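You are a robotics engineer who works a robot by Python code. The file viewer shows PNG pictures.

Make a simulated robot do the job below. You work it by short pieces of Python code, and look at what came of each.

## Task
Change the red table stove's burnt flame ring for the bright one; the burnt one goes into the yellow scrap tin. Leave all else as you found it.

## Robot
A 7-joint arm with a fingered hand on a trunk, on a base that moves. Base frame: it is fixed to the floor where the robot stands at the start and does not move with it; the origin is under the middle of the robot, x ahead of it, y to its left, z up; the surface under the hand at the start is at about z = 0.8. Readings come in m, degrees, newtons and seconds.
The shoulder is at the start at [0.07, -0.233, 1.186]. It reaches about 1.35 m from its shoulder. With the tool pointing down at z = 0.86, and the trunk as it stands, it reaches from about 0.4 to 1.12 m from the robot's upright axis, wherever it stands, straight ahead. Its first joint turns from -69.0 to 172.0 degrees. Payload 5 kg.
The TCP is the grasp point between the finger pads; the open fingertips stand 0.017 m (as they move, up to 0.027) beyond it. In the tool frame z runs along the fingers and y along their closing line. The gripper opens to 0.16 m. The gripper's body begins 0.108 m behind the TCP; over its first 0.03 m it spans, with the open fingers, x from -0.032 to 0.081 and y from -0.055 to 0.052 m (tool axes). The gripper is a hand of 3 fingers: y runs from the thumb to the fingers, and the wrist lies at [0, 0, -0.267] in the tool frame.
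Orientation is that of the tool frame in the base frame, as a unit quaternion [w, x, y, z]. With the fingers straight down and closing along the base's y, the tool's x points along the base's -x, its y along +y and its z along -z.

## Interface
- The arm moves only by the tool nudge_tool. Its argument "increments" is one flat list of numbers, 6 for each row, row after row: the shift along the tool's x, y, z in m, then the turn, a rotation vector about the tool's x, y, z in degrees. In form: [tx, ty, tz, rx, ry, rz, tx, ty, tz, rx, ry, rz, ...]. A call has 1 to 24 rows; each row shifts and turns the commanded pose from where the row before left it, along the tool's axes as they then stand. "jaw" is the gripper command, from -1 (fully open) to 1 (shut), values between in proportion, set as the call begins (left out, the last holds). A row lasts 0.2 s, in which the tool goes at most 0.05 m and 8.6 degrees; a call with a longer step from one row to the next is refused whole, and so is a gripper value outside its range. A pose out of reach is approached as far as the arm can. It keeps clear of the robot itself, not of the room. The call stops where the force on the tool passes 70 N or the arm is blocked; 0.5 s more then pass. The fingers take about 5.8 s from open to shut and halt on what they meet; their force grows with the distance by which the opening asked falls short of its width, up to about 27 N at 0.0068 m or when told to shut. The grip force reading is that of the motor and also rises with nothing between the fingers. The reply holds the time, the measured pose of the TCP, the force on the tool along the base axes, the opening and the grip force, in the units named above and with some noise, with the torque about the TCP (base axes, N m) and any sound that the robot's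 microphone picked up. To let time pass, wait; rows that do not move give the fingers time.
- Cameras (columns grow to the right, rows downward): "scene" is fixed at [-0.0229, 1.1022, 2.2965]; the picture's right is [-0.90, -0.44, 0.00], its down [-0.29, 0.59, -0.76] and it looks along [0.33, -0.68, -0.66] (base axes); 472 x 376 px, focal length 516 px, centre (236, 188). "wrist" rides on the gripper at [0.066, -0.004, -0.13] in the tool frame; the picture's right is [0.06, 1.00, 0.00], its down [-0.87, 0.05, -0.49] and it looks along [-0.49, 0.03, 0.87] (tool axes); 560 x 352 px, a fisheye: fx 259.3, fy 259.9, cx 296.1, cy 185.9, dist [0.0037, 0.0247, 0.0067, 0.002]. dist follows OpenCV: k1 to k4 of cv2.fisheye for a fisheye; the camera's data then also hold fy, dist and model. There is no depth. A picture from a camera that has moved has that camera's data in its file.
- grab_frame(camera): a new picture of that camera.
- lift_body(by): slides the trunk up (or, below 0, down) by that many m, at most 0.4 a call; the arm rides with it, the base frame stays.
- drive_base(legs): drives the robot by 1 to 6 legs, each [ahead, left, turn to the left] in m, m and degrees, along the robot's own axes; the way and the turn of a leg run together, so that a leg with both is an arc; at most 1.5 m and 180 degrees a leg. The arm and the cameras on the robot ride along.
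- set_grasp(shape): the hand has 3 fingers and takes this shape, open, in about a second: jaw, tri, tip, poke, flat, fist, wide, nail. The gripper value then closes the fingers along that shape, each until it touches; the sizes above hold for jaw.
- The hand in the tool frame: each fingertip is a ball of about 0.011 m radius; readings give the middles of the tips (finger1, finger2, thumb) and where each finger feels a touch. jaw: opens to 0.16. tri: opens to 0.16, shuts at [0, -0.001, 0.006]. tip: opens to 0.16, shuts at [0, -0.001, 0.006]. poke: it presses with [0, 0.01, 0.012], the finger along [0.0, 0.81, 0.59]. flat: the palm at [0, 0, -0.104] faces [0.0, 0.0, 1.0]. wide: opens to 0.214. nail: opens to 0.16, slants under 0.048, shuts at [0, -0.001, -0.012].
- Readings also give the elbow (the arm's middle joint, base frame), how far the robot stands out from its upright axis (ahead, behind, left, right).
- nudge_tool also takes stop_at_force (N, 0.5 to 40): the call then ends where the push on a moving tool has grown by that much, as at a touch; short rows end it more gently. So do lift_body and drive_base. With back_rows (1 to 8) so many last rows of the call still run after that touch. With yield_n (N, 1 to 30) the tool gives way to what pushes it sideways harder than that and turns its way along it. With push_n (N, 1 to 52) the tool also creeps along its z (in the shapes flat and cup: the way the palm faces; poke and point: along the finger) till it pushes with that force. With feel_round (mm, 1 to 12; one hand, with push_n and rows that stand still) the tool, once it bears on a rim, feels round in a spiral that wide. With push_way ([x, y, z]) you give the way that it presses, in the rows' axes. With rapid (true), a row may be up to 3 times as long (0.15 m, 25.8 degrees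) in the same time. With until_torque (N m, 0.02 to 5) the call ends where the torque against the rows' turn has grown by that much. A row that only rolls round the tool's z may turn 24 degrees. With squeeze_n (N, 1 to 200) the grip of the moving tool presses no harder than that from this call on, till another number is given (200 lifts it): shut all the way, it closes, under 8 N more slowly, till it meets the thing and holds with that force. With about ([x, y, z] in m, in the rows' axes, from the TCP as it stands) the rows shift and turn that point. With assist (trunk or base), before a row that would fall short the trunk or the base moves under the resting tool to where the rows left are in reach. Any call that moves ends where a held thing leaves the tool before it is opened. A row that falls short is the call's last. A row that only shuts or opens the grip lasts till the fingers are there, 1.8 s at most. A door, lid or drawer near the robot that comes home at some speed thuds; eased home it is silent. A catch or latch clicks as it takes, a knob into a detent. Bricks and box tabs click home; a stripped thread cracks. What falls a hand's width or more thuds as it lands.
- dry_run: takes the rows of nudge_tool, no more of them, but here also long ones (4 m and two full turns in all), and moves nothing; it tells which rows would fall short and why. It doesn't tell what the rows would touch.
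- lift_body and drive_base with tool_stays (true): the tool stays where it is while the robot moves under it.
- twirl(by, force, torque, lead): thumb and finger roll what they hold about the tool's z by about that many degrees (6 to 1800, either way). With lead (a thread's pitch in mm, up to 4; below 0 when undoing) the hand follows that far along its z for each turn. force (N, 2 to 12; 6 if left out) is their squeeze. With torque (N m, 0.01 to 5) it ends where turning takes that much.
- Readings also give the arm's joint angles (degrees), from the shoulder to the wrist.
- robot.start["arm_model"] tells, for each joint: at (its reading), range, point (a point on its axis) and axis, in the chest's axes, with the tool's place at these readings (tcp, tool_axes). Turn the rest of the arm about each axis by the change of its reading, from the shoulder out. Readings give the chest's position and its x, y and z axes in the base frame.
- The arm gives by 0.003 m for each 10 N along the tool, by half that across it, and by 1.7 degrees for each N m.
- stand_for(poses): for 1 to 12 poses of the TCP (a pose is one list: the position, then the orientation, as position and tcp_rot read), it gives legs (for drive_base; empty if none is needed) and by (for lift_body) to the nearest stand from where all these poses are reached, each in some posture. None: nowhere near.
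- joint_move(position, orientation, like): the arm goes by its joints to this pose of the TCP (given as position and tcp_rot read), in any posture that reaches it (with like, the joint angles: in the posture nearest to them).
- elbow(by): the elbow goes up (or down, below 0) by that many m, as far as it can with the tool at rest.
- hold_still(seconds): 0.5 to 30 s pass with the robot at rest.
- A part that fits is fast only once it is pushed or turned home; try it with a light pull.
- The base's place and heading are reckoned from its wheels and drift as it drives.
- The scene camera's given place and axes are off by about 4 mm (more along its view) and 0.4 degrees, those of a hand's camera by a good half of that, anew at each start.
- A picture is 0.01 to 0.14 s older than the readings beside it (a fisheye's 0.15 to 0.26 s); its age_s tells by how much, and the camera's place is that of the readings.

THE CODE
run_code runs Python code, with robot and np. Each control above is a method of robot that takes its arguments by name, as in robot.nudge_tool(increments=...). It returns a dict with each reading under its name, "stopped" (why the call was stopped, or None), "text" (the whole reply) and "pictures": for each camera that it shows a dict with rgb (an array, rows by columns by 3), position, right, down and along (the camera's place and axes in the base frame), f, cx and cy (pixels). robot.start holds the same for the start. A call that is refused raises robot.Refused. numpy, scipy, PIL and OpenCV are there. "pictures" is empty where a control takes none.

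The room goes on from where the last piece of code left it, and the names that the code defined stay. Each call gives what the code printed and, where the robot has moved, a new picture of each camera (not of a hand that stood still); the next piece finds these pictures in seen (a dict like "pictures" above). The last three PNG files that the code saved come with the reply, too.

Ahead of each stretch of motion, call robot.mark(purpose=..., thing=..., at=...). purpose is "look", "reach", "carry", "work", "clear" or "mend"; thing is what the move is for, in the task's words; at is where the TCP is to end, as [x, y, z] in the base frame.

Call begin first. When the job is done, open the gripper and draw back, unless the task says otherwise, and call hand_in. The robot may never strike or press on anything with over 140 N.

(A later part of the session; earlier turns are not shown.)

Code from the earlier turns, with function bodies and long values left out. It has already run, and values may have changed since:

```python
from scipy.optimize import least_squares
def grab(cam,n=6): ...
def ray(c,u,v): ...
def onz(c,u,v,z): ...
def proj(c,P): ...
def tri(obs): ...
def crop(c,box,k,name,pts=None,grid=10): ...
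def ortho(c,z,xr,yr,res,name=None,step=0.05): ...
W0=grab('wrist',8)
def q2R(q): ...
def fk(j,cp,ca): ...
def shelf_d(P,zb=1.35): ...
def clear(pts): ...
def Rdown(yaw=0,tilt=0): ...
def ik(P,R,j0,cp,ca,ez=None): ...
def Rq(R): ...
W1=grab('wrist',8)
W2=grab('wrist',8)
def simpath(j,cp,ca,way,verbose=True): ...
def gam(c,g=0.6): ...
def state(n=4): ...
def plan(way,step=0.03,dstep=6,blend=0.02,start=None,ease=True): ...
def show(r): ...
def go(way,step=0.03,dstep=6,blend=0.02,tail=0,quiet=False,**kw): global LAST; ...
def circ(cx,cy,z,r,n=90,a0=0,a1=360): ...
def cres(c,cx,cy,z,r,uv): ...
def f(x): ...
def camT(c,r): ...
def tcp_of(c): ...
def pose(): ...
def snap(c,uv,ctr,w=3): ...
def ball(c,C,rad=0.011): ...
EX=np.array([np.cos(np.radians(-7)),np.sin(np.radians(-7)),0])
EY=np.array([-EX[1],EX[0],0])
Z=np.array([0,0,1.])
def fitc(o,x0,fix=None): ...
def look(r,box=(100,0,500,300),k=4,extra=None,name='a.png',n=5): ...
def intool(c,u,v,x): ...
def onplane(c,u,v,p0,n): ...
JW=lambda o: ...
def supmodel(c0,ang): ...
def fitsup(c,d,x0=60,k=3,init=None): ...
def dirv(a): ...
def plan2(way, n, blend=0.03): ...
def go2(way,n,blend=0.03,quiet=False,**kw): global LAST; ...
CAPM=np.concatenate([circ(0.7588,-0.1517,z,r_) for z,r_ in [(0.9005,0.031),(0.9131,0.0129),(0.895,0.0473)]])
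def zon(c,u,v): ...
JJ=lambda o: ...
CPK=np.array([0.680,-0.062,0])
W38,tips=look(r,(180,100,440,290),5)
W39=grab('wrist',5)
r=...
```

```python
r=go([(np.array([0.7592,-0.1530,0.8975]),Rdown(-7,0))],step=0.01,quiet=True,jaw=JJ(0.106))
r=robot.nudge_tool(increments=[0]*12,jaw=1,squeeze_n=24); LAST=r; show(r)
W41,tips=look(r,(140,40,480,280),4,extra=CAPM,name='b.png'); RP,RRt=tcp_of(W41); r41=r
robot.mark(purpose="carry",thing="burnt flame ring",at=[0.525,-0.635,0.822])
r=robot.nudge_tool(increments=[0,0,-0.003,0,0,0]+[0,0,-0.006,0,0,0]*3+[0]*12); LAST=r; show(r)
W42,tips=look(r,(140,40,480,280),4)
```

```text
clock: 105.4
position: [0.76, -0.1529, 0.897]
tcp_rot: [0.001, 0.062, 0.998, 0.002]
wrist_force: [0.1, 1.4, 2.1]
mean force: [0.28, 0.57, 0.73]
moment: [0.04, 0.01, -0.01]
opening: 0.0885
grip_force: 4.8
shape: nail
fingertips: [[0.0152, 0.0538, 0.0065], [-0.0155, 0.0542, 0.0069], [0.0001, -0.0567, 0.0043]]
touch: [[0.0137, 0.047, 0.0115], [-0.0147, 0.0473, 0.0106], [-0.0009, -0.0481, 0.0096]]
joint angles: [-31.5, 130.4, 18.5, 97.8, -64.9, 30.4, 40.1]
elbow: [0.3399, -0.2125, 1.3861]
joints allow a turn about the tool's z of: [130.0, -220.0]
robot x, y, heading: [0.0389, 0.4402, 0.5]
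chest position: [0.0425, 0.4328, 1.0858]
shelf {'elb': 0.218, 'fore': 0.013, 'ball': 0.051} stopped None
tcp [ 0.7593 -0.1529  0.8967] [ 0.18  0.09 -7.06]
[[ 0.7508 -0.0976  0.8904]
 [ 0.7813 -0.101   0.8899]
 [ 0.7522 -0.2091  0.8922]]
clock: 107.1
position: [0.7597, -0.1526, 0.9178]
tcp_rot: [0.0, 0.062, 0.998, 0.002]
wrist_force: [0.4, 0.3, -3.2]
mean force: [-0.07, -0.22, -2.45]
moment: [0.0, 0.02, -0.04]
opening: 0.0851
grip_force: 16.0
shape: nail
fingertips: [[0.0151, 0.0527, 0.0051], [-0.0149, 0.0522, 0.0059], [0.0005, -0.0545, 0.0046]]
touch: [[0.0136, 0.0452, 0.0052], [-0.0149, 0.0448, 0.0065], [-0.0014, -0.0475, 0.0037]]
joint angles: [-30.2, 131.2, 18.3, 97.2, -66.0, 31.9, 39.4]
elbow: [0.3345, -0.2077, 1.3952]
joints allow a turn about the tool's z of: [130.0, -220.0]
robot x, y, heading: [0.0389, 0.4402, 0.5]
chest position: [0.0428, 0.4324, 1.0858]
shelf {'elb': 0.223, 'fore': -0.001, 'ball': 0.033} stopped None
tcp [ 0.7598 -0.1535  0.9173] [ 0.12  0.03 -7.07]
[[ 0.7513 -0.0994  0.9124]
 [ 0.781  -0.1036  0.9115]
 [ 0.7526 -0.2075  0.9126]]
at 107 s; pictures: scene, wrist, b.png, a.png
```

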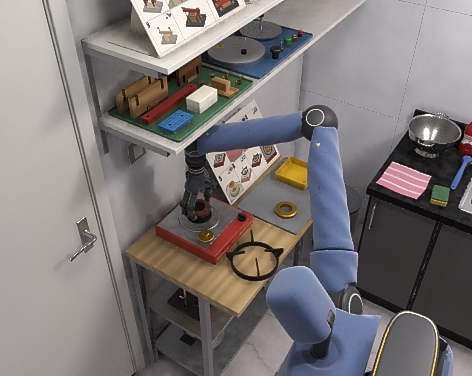

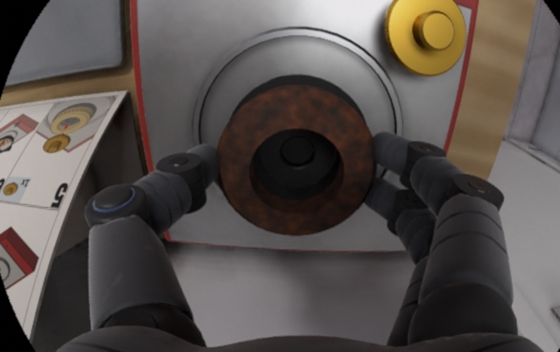

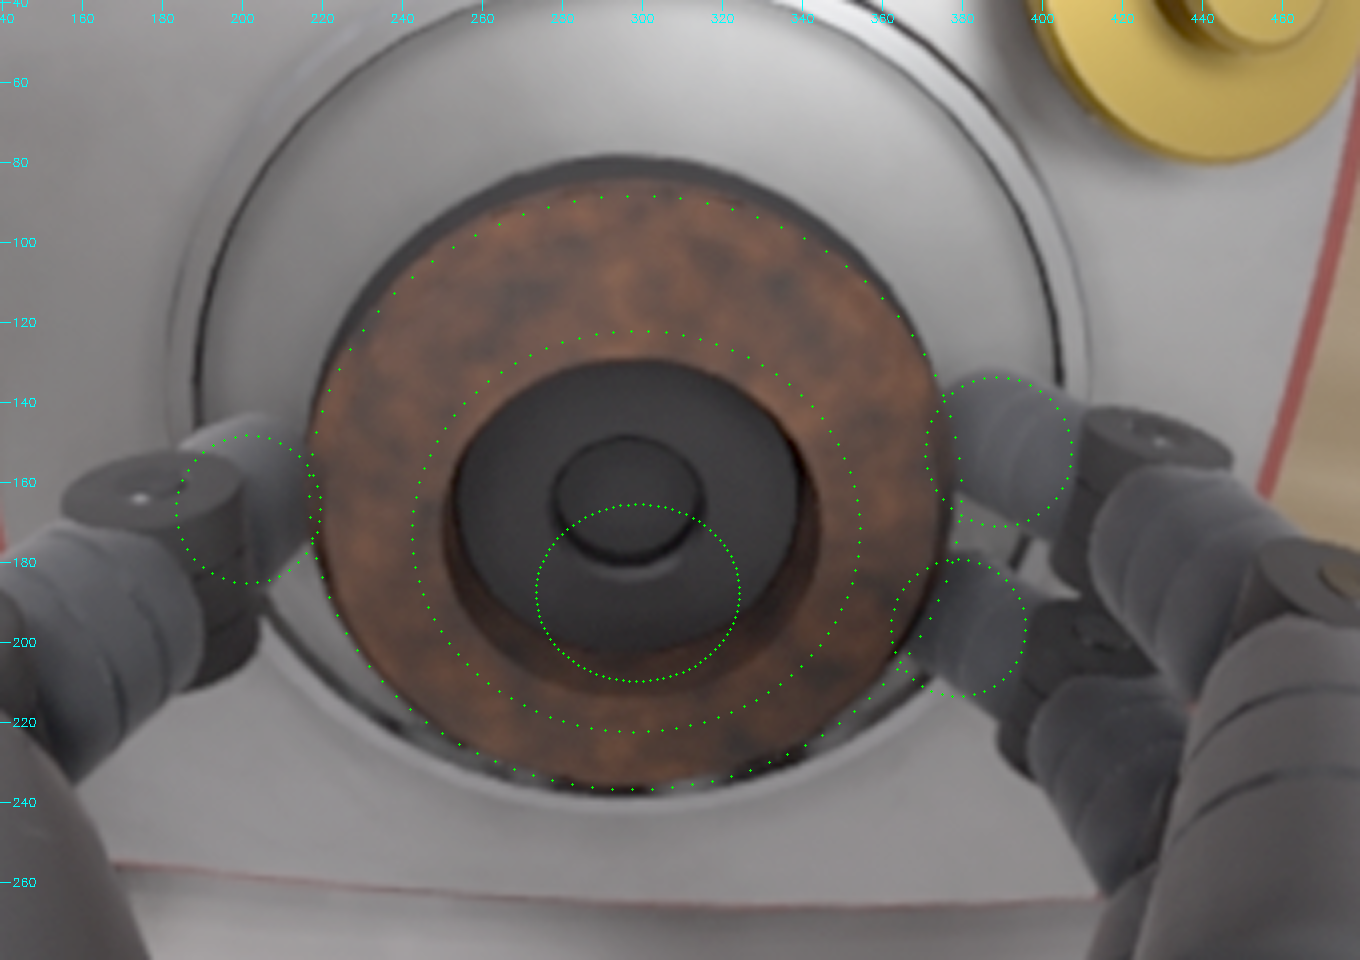

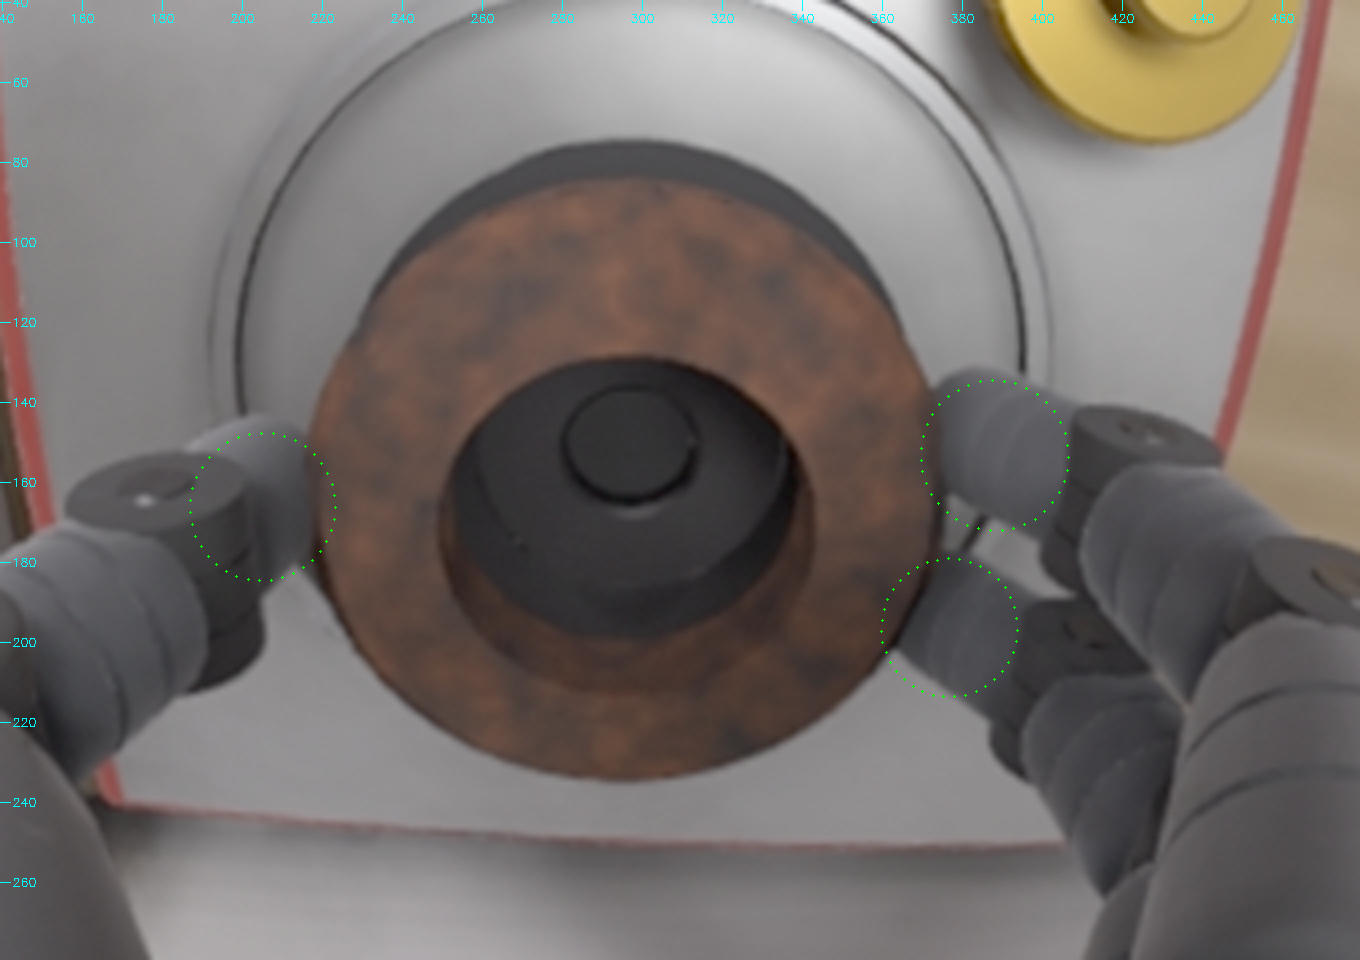

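```python
for c,pp in [(W0,[(364,90),(247,68),(235,175.5),(337,191)]),(W1,[(198,65),(100,62),(105,161),(189,173)]),(W2,[(76,67),(10,68),(22,149),(73,159)])]:
    q=np.array([onz(c,u,v,0.840) for u,v in pp]); print(q[:,:2].round(3).tolist(),q.mean(0))
TIN=np.array([0.525,-0.632,0]); RT=Rdown(-52,0)
simpath(r['joint angles'],r['chest position'],r['chest axes'],[('a',[0.66,-0.26,0.922],-15,0),('b',TIN+Z*0.885,-52,0),('c',TIN+Z*0.822,-52,0)])
r=go2([(np.array([0.66,-0.26,0.922]),Rdown(-15,0)),(TIN+Z*0.885,RT)],17,blend=0.05)
W43,tips=look(r,(80,0,520,300),3)
```

```text
[[0.454, -0.559], [0.437, -0.701], [0.582, -0.719], [0.598, -0.575]] [ 0.5178 -0.6385  0.84  ]
[[0.457, -0.548], [0.441, -0.699], [0.592, -0.723], [0.606, -0.572]] [ 0.5239 -0.6358  0.84  ]
[[0.462, -0.521], [0.443, -0.686], [0.592, -0.718], [0.61, -0.572]] [ 0.5266 -0.6242  0.84  ]
   a [-16. 122.   6.  99. -73.  28.  35.] 0.0 [ 0.23 -0.27  1.36] [ 0.64 -0.22  1.27] 0.008
   b [-21. 115. -11.  55. -76.  38.  24.] 0.0 [ 0.23 -0.31  1.29] [ 0.55 -0.58  1.23] 0.029
   c [-22. 111. -10.  57. -72.  34.  27.] 0.0 [ 0.23 -0.32  1.25] [ 0.55 -0.58  1.17] 0.137
clock: 111.1
position: [0.5255, -0.6308, 0.8854]
tcp_rot: [-0.003, 0.437, 0.899, -0.004]
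wrist_force: [0.4, 0.0, -2.7]
moment: [0.0, 0.05, -0.02]
opening: 0.0835
grip_force: 24.3
shape: nail
fingertips: [[0.0151, 0.0527, 0.0051], [-0.0148, 0.0521, 0.0063], [0.0005, -0.0545, 0.0046]]
touch: [[0.0142, 0.0451, 0.0064], [-0.014, 0.045, 0.0062], [-0.0012, -0.0465, 0.0044]]
joint angles: [-18.3, 117.5, -17.2, 59.0, -70.9, 40.4, 28.8]
elbow: [0.2274, -0.2939, 1.3093]
joints allow a turn about the tool's z of: [150.0, -300.0]
robot x, y, heading: [0.0389, 0.4402, 0.5]
chest position: [0.0419, 0.4289, 1.0862]
shelf {'elb': 0.322, 'fore': 0.074, 'ball': 0.074} stopped None
tcp [ 0.5268 -0.6321  0.8859] [ -0.37   0.25 -51.84]
[[ 0.5588 -0.5876  0.8804]
 [ 0.5768 -0.6115  0.8792]
 [ 0.4836 -0.6654  0.8817]]
at 111 s; pictures: scene, wrist, a.png
```

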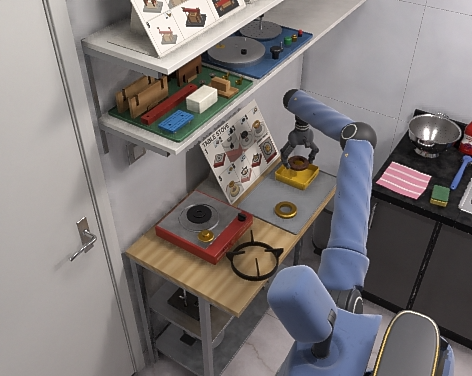

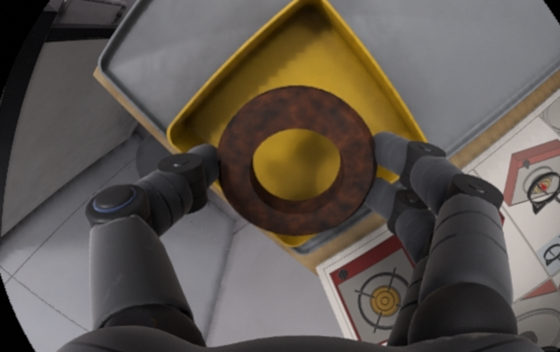

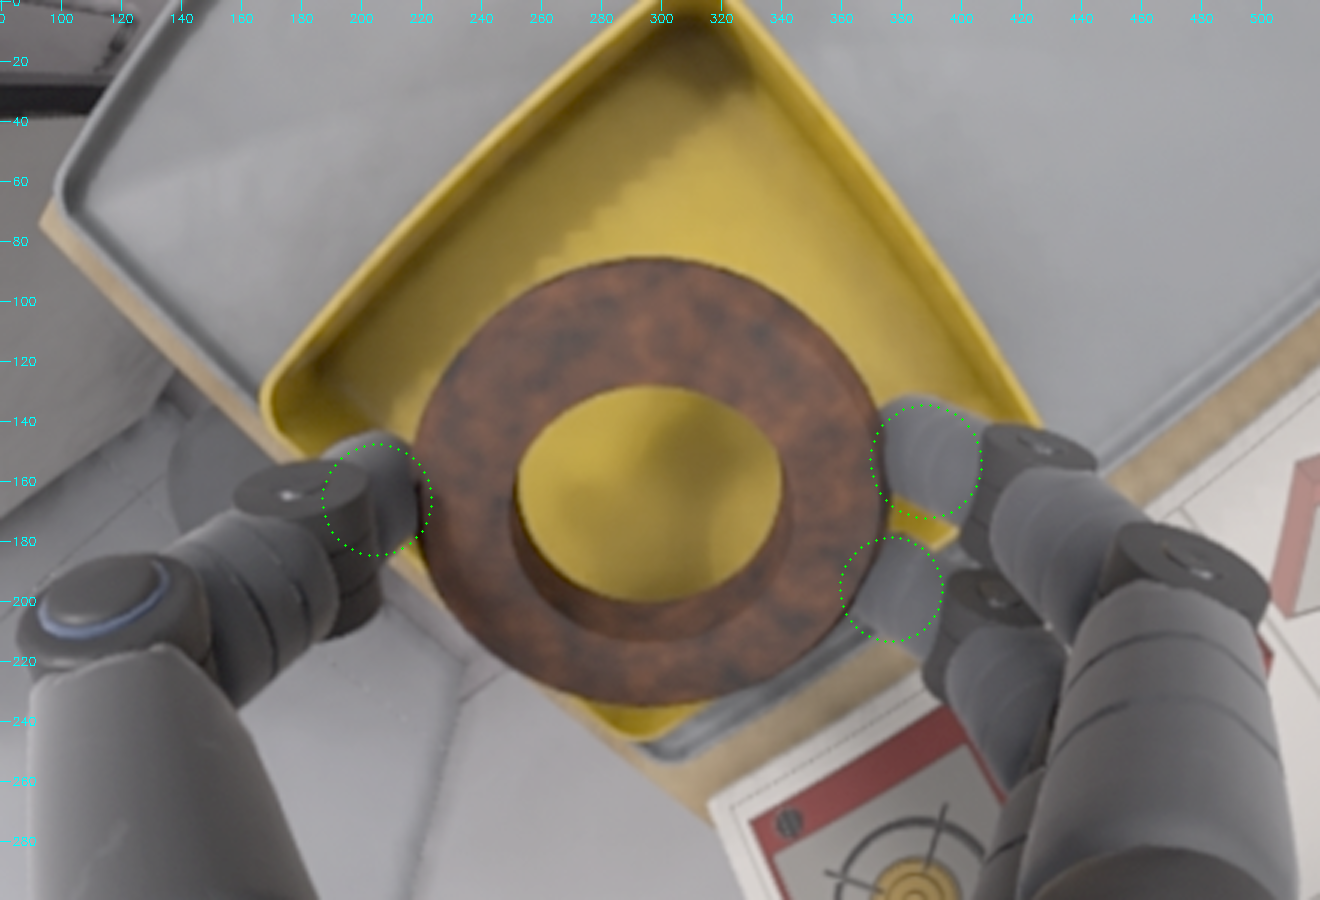

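```python
P,Rt=tcp_of(W43)
for z in [0.835,0.84]:
  print(z)
  for n,pp in [('near',[(180,110),(230,56),(290,3)]),('left',[(330,3),(385,72),(425,137)]),('far',[(395,181),(310,238)]),('right',[(175,150),(275,237)])]:
    print(n,[(round(float((onz(W43,u,v,z)-P)@EX),3),round(float((onz(W43,u,v,z)-P)@EY),3)) for u,v in pp])
print(tri([(W43,292,247),(W1,105,162)]),tri([(W43,166,135),(W1,99.5,61.5)]))
```

```text
0.835
near [(-0.08, -0.047), (-0.079, 0.009), (-0.078, 0.063)]
left [(-0.061, 0.083), (-0.001, 0.083), (0.06, 0.082)]
far [(0.077, 0.041), (0.076, -0.05)]
right [(-0.062, -0.075), (0.054, -0.074)]
0.84
near [(-0.079, -0.044), (-0.078, 0.01), (-0.077, 0.062)]
left [(-0.061, 0.082), (-0.003, 0.082), (0.057, 0.081)]
far [(0.073, 0.041), (0.072, -0.048)]
right [(-0.062, -0.072), (0.051, -0.071)]
(array([ 0.5701, -0.6838,  0.8783]), [array([1.8, 6.1]), array([ 1.5, -3. ])]) (array([ 0.4427, -0.6886,  0.8485]), [array([-5.1,  1.2]), array([2.4, 1.6])])
at 111 s; pictures: none, as the robot has not moved
```

```python
print(intool(W43,425,148,0.027),intool(W43,445,152,0.027),intool(W43,179,162,0.013),intool(W43,157,165,0.013))
ty=RT.apply([0,1,0]); TP=P-0.002*EX+0.0045*EY-0.006*ty; TP[2]=0; print(TP)
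r=go([(TP+Z*0.86,RT)],step=0.015,quiet=True)
r=go([(TP+Z*0.817,RT)],step=0.005,stop_at_force=3.5)
W44,tips=look(r,(80,0,520,300),3)
```

```text
[ 0.027   0.0653 -0.013 ] [ 0.027   0.0768 -0.0155] [ 0.013  -0.0607 -0.0173] [ 0.013  -0.0715 -0.0217]
[ 0.5206 -0.631   0.    ]
clock: 114.3
position: [0.5203, -0.6311, 0.8268]
tcp_rot: [0.002, 0.441, 0.897, 0.005]
wrist_force: [0.3, -0.9, -1.2]
moment: [0.06, -0.04, -0.01]
opening: 0.0834
grip_force: 24.0
shape: nail
fingertips: [[0.0151, 0.0527, 0.0051], [-0.0148, 0.0521, 0.0063], [0.0005, -0.0545, 0.0046]]
touch: [[0.014, 0.0444, 0.0055], [-0.0149, 0.0453, 0.0076], [-0.0001, -0.046, 0.0046]]
joint angles: [-17.0, 113.3, -17.1, 61.0, -68.4, 36.4, 31.1]
elbow: [0.2128, -0.3131, 1.2775]
joints allow a turn about the tool's z of: [150.0, -300.0]
robot x, y, heading: [0.0389, 0.4402, 0.5]
chest position: [0.0417, 0.4289, 1.0861]
stopped in row 9: the force on the tool changed by as much as was asked; the commanded pose now lies on the row's line, as far along as the tool got
shelf {'elb': 0.341, 'fore': 0.129, 'ball': 0.129} stopped stopped in row 9: the force on the tool changed by as much as was asked; the commanded pose now lies on the row's line, as far along as the tool got
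tcp [ 0.5199 -0.6314  0.8284] [  0.56  -0.31 -52.21]
[[ 0.5523 -0.5871  0.8238]
 [ 0.5702 -0.6111  0.8226]
 [ 0.4765 -0.6643  0.8232]]
at 114 s; pictures: scene, wrist, a.png
```

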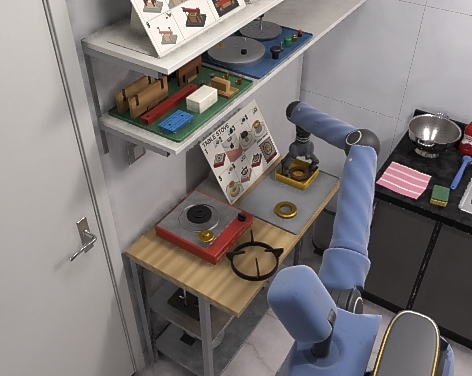

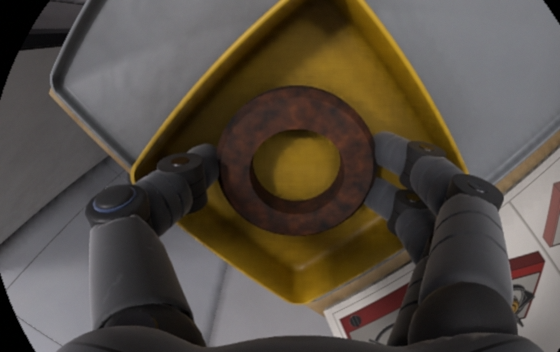

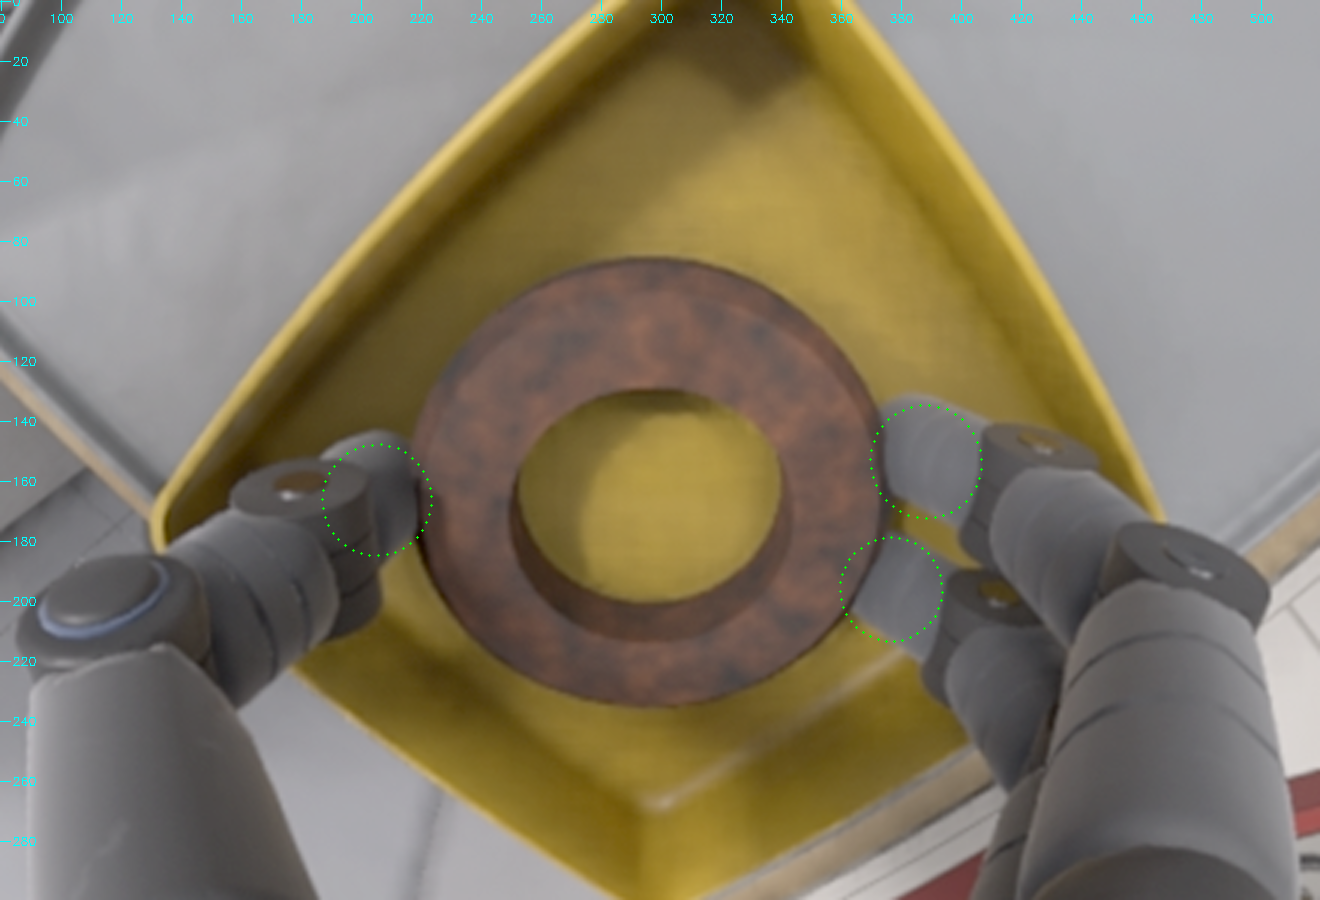

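```python
robot.mark(purpose="clear",thing="burnt flame ring",at=[0.52,-0.631,0.878])
r=robot.nudge_tool(increments=[0]*6,jaw=JJ(0.099)); LAST=r; print(r['stopped'],r['opening'],r.get('touch'),r['wrist_force'])
P,Rt=pose()
BR=np.array([0.483,-0.397,0])
robot.mark(purpose="reach",thing="bright flame ring",at=[0.483,-0.397,0.823])
r=go2([(np.array([P[0],P[1],0.882]),RT),(BR+Z*0.878-0.01*EY,Rdown(-7)),(BR+Z*0.852,Rdown(-7))],15,blend=0.015)
RM=np.concatenate([circ(BR[0],BR[1],z,r_) for z,r_ in [(0.821,0.0265),(0.817,0.047)]])
W45,tips=look(r,(140,40,480,280),4,extra=RM)
crop(gam(grab('scene',5)),(250,140,340,240),10,'b.png')
```

```text
None 0.099 None [-0.2, 0.1, 1.3]
clock: 119.1
position: [0.4824, -0.3946, 0.8506]
tcp_rot: [-0.001, 0.062, 0.998, -0.001]
wrist_force: [-0.2, 0.1, 0.0]
moment: [0.02, 0.0, 0.0]
opening: 0.099
grip_force: 0.0
shape: nail
fingertips: [[0.0149, 0.0597, 0.0056], [-0.0147, 0.06, 0.0054], [-0.0004, -0.0613, 0.0059]]
joint angles: [13.1, 120.9, -33.6, 103.9, -65.0, 24.3, 14.2]
elbow: [0.0824, -0.2901, 1.3606]
joints allow a turn about the tool's z of: [160.0, -200.0]
robot x, y, heading: [0.0389, 0.4402, 0.5]
chest position: [0.0405, 0.4309, 1.0864]
shelf {'elb': 0.465, 'fore': 0.141, 'ball': 0.141} stopped None
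tcp [ 0.4838 -0.3972  0.8519] [-0.26  0.18 -7.08]
[[ 0.4763 -0.3361  0.846 ]
 [ 0.5058 -0.3395  0.8461]
 [ 0.4766 -0.4581  0.8463]]
at 119 s; pictures: scene, wrist, a.png, b.png
```

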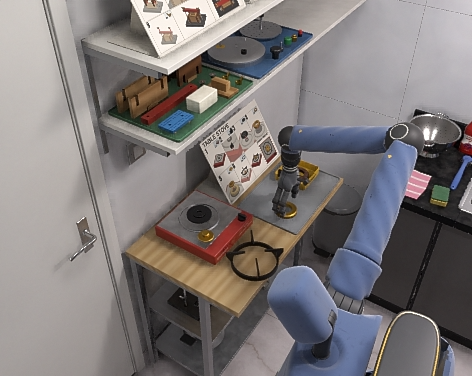

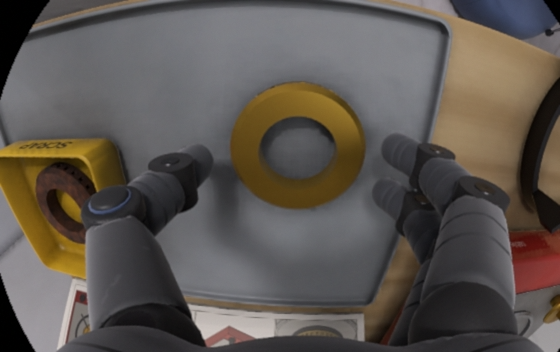

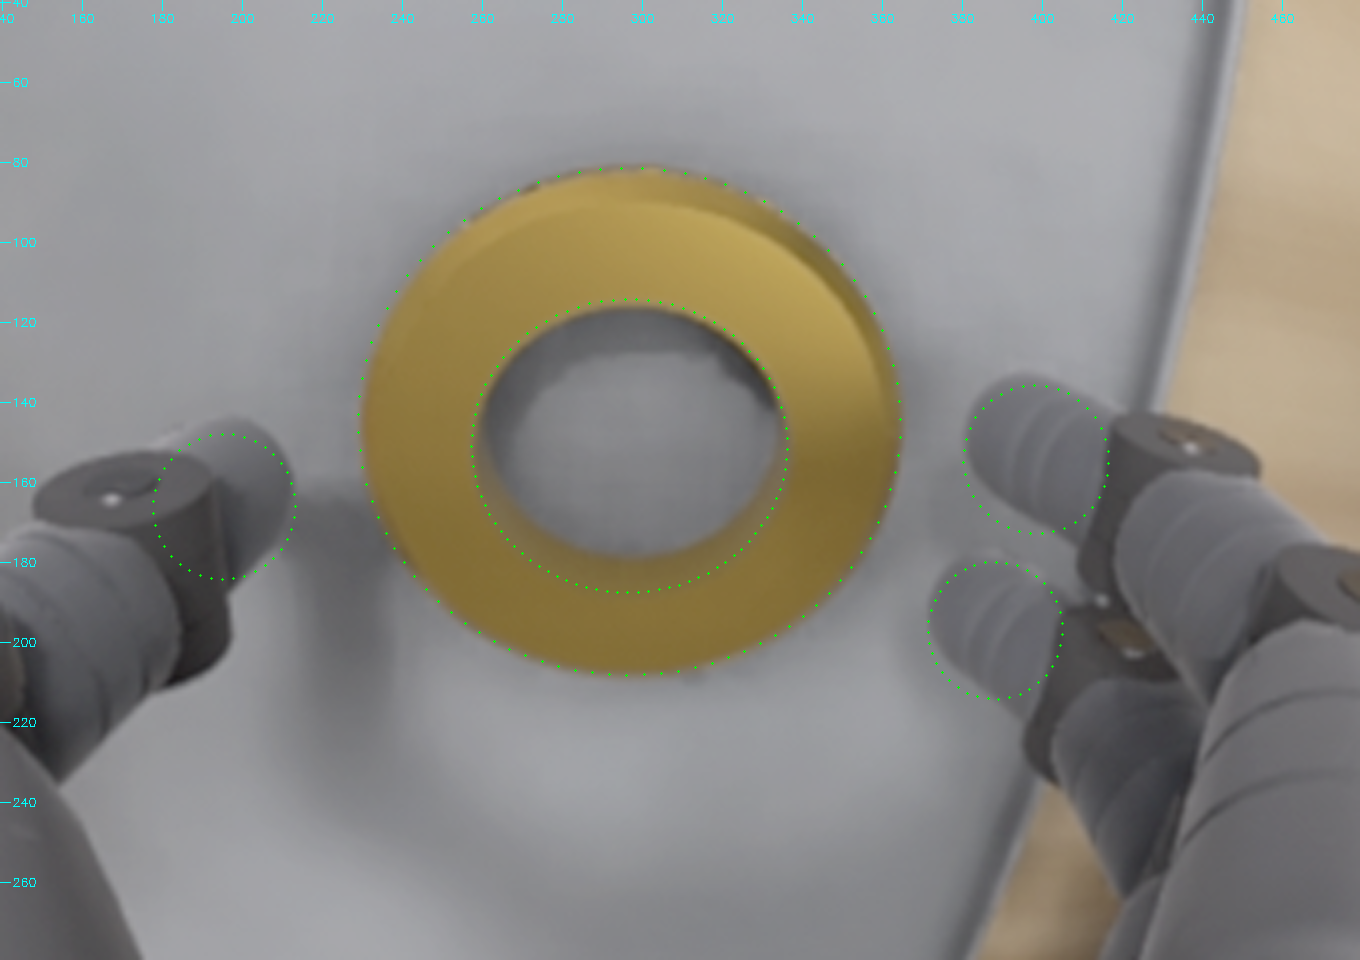

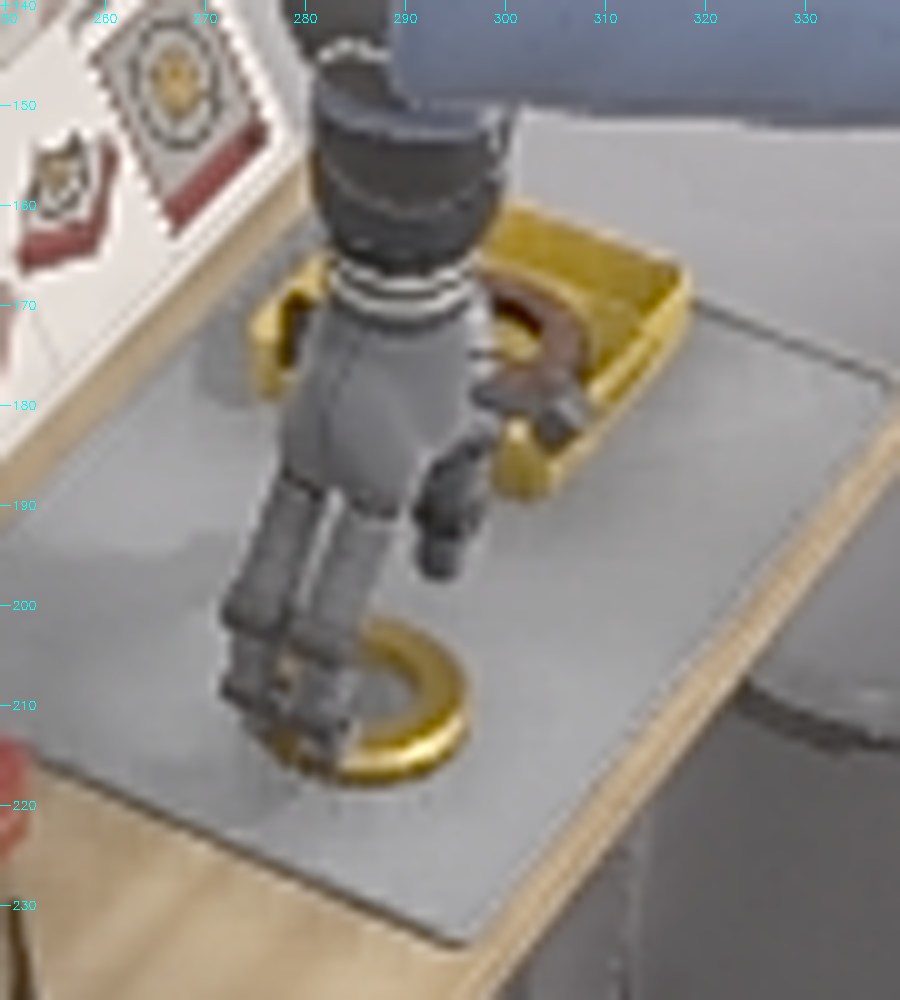

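```python
BG=np.array([0.4836,-0.3975,0])
r=go([(BG+Z*0.830,Rdown(-7))],step=0.011,quiet=True,jaw=JJ(0.105))
r=go([(BG+Z*0.820,Rdown(-7))],step=0.003,stop_at_force=3,quiet=True); print(r['position'],r.get('touch'))
r=robot.nudge_tool(increments=[0]*24,jaw=1,squeeze_n=20); LAST=r; show(r)
W46,tips=look(r,(140,40,480,280),4,extra=RM); BP,BRt=tcp_of(W46)
```

```text
clock: 121.6
position: [0.4838, -0.3975, 0.8235]
tcp_rot: [0.003, 0.062, 0.998, 0.0]
wrist_force: [0.4, 0.7, -0.5]
moment: [-0.02, -0.01, 0.01]
opening: 0.1023
grip_force: 0.0
shape: nail
fingertips: [[0.0148, 0.0626, 0.0062], [-0.015, 0.0626, 0.0054], [0.0006, -0.0644, 0.0052]]
joint angles: [12.9, 119.5, -35.3, 104.0, -63.0, 22.7, 14.6]
elbow: [0.0855, -0.2965, 1.3467]
joints allow a turn about the tool's z of: [160.0, -210.0]
robot x, y, heading: [0.0389, 0.4402, 0.5]
chest position: [0.0405, 0.4309, 1.0867]
stopped in row 5: the force on the tool changed by as much as was asked; the commanded pose now lies on the row's line, as far along as the tool got
shelf {'elb': 0.461, 'fore': 0.162, 'ball': 0.162} stopped stopped in row 5: the force on the tool changed by as much as was asked; the commanded pose now lies on the row's line, as far along as the tool got
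[0.4838, -0.3975, 0.8235] None
clock: 124.3
position: [0.4836, -0.3975, 0.8236]
tcp_rot: [0.002, 0.062, 0.998, 0.001]
wrist_force: [1.2, 1.7, 1.3]
mean force: [-0.26, 0.59, 0.6]
moment: [0.09, -0.02, -0.09]
opening: 0.0844
grip_force: 19.7
shape: nail
fingertips: [[0.0146, 0.0543, 0.0063], [-0.0157, 0.0542, 0.0057], [0.0007, -0.0544, 0.0054]]
touch: [[0.0135, 0.0473, 0.0079], [-0.014, 0.0473, 0.0074], [-0.0025, -0.0451, 0.0043]]
joint angles: [13.0, 119.5, -35.4, 103.9, -62.9, 22.8, 14.7]
elbow: [0.082, -0.2948, 1.3441]
joints allow a turn about the tool's z of: [160.0, -210.0]
robot x, y, heading: [0.0389, 0.4402, 0.5]
chest position: [0.0405, 0.4311, 1.0868]
shelf {'elb': 0.462, 'fore': 0.161, 'ball': 0.161} stopped None
tcp [ 0.4849 -0.3983  0.8226] [ 0.21 -0.13 -7.2 ]
[[ 0.4772 -0.3426  0.8165]
 [ 0.5072 -0.3465  0.8172]
 [ 0.4774 -0.4522  0.817 ]]
at 124 s; pictures: scene, wrist, a.png
```

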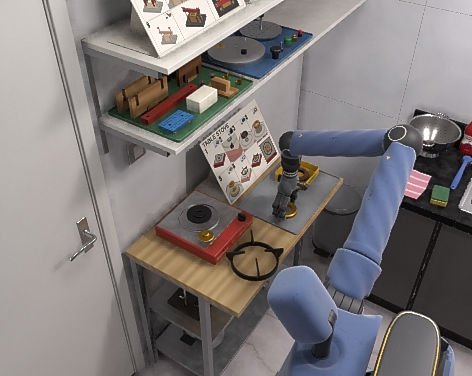

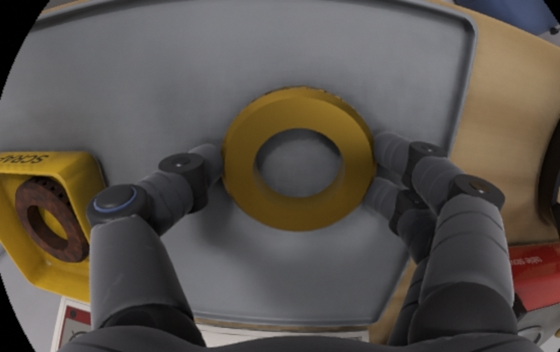

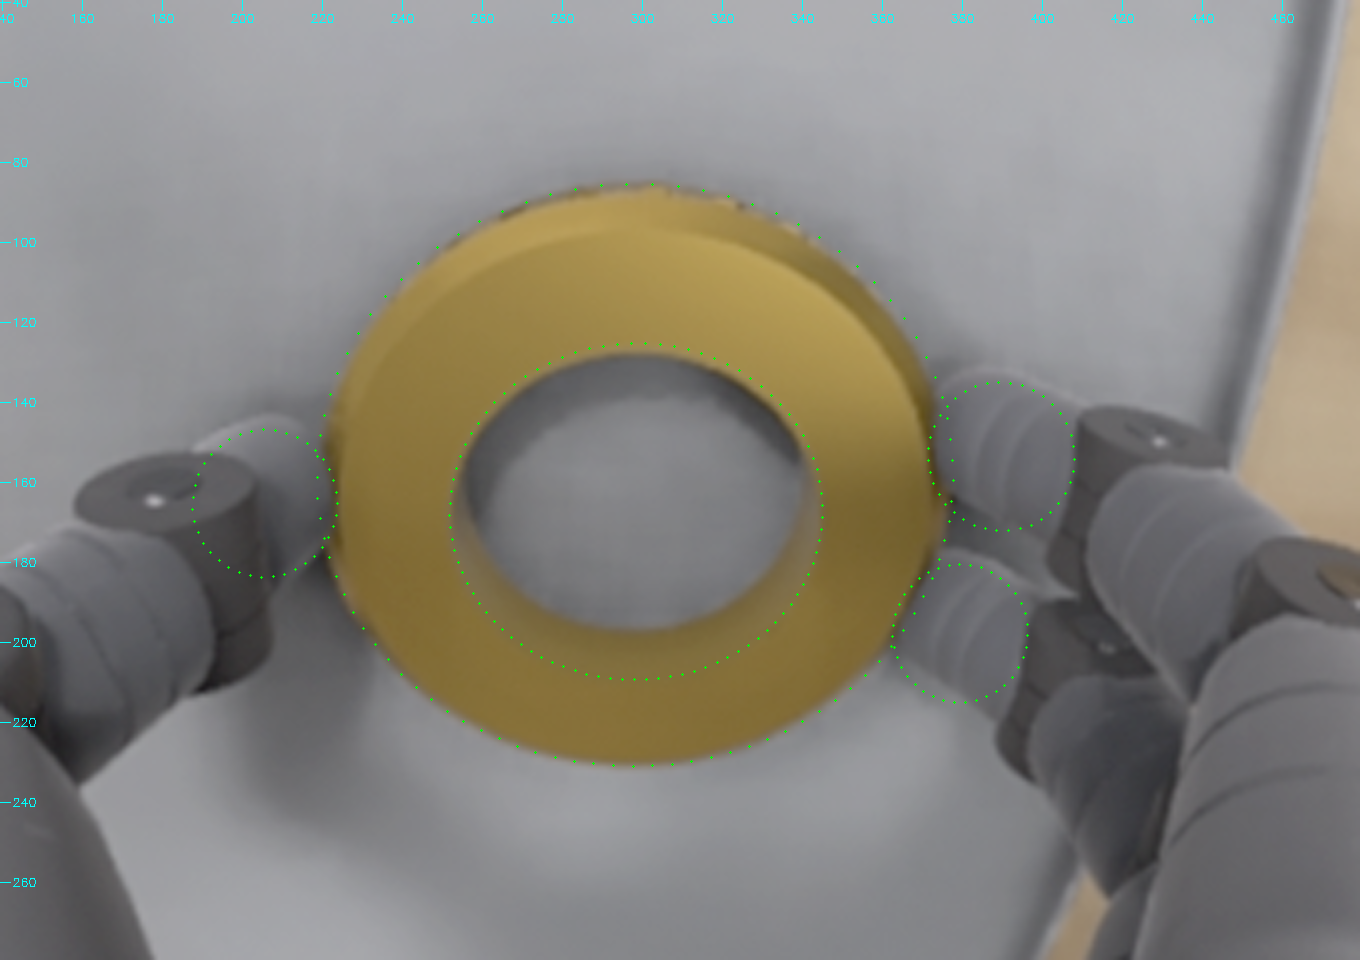

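```python
robot.mark(purpose="carry",thing="bright flame ring",at=[0.7595,-0.1537,0.9005])
r=go2([(np.array([BP[0],BP[1],0.90]),Rdown(-7)),(np.array([0.55,-0.345,0.922]),Rdown(-7)),(np.array([0.68,-0.225,0.922]),Rdown(-7))],15,blend=0.03)
W47,tips=look(r,(140,40,480,300),4)
simpath(r['joint angles'],r['chest position'],r['chest axes'],[('a',[0.7595,-0.1537,0.921],-7,0)])
```

```text
clock: 127.6
position: [0.6781, -0.2242, 0.9194]
tcp_rot: [-0.003, 0.058, 0.998, -0.003]
wrist_force: [-0.5, 0.1, -2.5]
moment: [0.0, 0.01, -0.05]
opening: 0.0844
grip_force: 20.6
shape: nail
fingertips: [[0.0151, 0.0532, 0.0057], [-0.0157, 0.0542, 0.0057], [0.0007, -0.0544, 0.0054]]
touch: [[0.0139, 0.0462, 0.006], [-0.0143, 0.0453, 0.0059], [-0.0016, -0.0447, 0.0052]]
joint angles: [-17.6, 128.2, 4.1, 102.1, -65.0, 31.3, 33.7]
elbow: [0.256, -0.2319, 1.4092]
joints allow a turn about the tool's z of: [140.0, -210.0]
robot x, y, heading: [0.0389, 0.4402, 0.5]
chest position: [0.0421, 0.4315, 1.086]
shelf {'elb': 0.299, 'fore': 0.017, 'ball': 0.03} stopped None
tcp [ 0.6793 -0.2244  0.9212] [-0.19  0.34 -6.55]
[[ 0.6703 -0.1698  0.9154]
 [ 0.701  -0.1723  0.9152]
 [ 0.6723 -0.2784  0.916 ]]
   a [-29. 134.  13.  97. -61.  34.  40.] 0.0 [ 0.34 -0.19  1.42] [ 0.73 -0.11  1.27] -0.004
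at 128 s; pictures: scene, wrist, a.png
```

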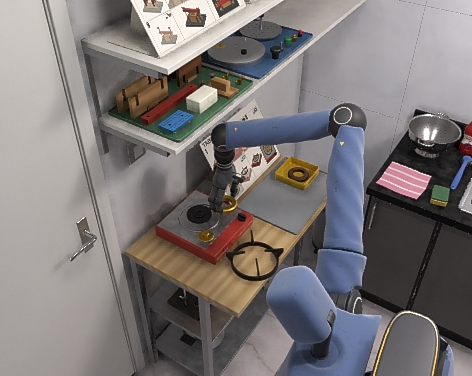

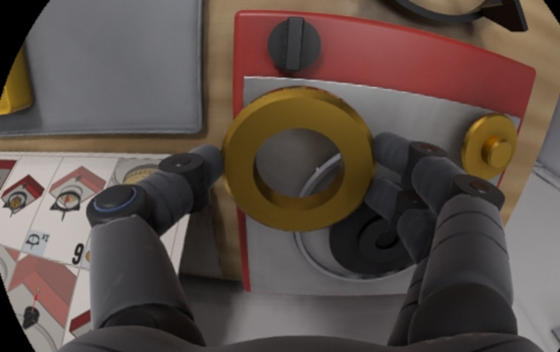

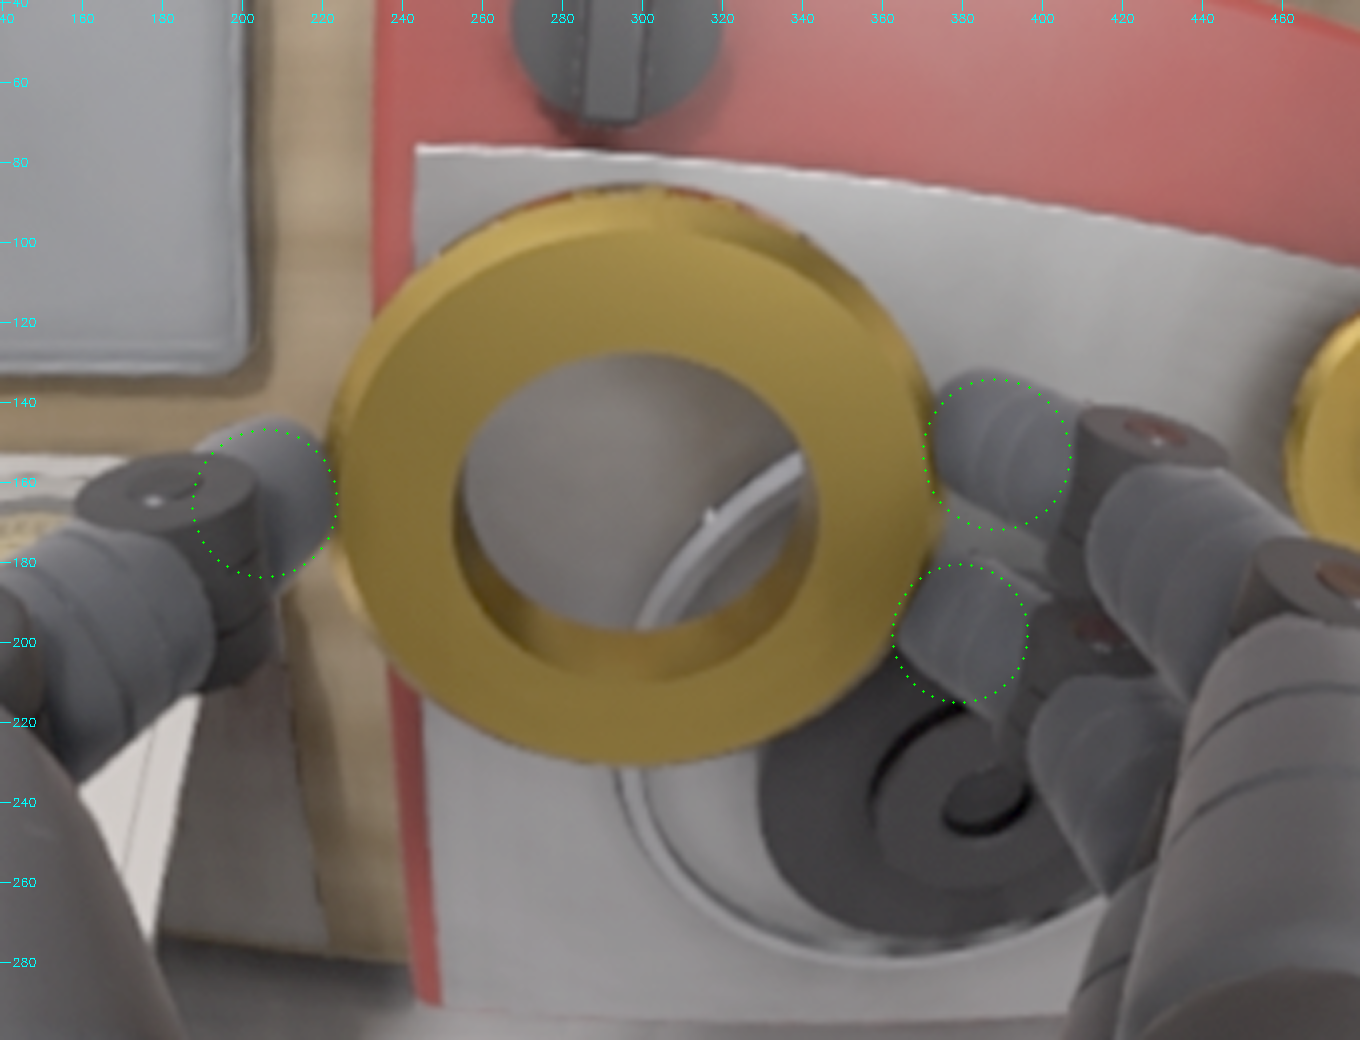

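```python
def autoc(c,x0,fix,angs=np.arange(0,360,10),w=3,it=2,g=0.5):
    x=np.array(x0,float); cg=gam(c,g)
    for k in range(it):
        pts=np.array([[x[0]+x[3]*np.cos(np.radians(a)),x[1]+x[3]*np.sin(np.radians(a)),x[2]] for a in angs])
        uv=snap(cg,proj(c,pts),proj(c,x[:3]),w if k==0 else 1.5)
        def gfun(y): return cres(c,*y,uv)+[(y[i]-v)*1e4 for i,v in fix.items()]
        q=least_squares(gfun,x,x_scale=0.01,diff_step=1e-4,loss='soft_l1',f_scale=0.5); x=q.x
    return x,round(float(np.median(np.abs(q.fun))),2)
x41,e=autoc(W41,[0.7585,-0.1525,0.899,0.0262],{2:0.899}); print('old bore',x41,e)
h41,e=autoc(W41,[0.7585,-0.1525,0.888,0.0115],{2:0.888}); print('hole',h41,e)
P,Rt=tcp_of(W47); x47,e=autoc(W47,[P[0]-0.001,P[1]+0.001,P[2]-0.001,x41[3]],{3:x41[3]}); off=Rt.inv().apply(x47[:3]-P); print('new bore',x47,e,off,'old',RRt.inv().apply(x41[:3]-RP))
T_=x41[:3]-Rdown(-7).apply(off); print(T_)
r=go2([(np.array([T_[0],T_[1],0.917]),Rdown(-7))],7)
W48=grab('wrist',6); P,Rt=tcp_of(W48); print(P,'bore',P+Rt.apply(off))
h48,e=autoc(W48,h41,{2:0.888}); print('hole',h48,e)
crop(gam(W48,0.45),(210,70,390,240),7,'a.png',pts=circ(*h48))
```

```text
old bore [ 0.7581 -0.1523  0.899   0.0264] 0.13
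hole [ 0.7572 -0.1529  0.888   0.011 ] 0.39
new bore [ 0.6789 -0.2234  0.9184  0.0264] 0.1 [0.0005 0.0009 0.0028] old [ 0.0012  0.0004 -0.0023]
[ 0.7585 -0.1533  0.9018]
clock: 129.3
position: [0.7592, -0.1529, 0.9148]
tcp_rot: [-0.001, 0.063, 0.998, 0.0]
wrist_force: [0.0, -0.6, -2.6]
moment: [-0.02, 0.0, 0.02]
opening: 0.0844
grip_force: 19.4
shape: nail
fingertips: [[0.0151, 0.0532, 0.0057], [-0.0157, 0.0542, 0.0057], [0.0007, -0.0544, 0.0054]]
touch: [[0.0146, 0.0458, 0.0062], [-0.0143, 0.0462, 0.006], [-0.0018, -0.0451, 0.0062]]
joint angles: [-28.7, 133.9, 13.7, 98.2, -61.2, 33.5, 41.3]
elbow: [0.3342, -0.193, 1.4168]
joints allow a turn about the tool's z of: [130.0, -220.0]
robot x, y, heading: [0.0388, 0.4402, 0.5]
chest position: [0.044, 0.4312, 1.0853]
shelf {'elb': 0.223, 'fore': -0.003, 'ball': 0.037} stopped None
[ 0.7585 -0.154   0.9161] bore [ 0.7581 -0.153   0.9132]
hole [ 0.7579 -0.1516  0.888   0.0121] 0.65
at 129 s; pictures: scene, wrist, a.png
```

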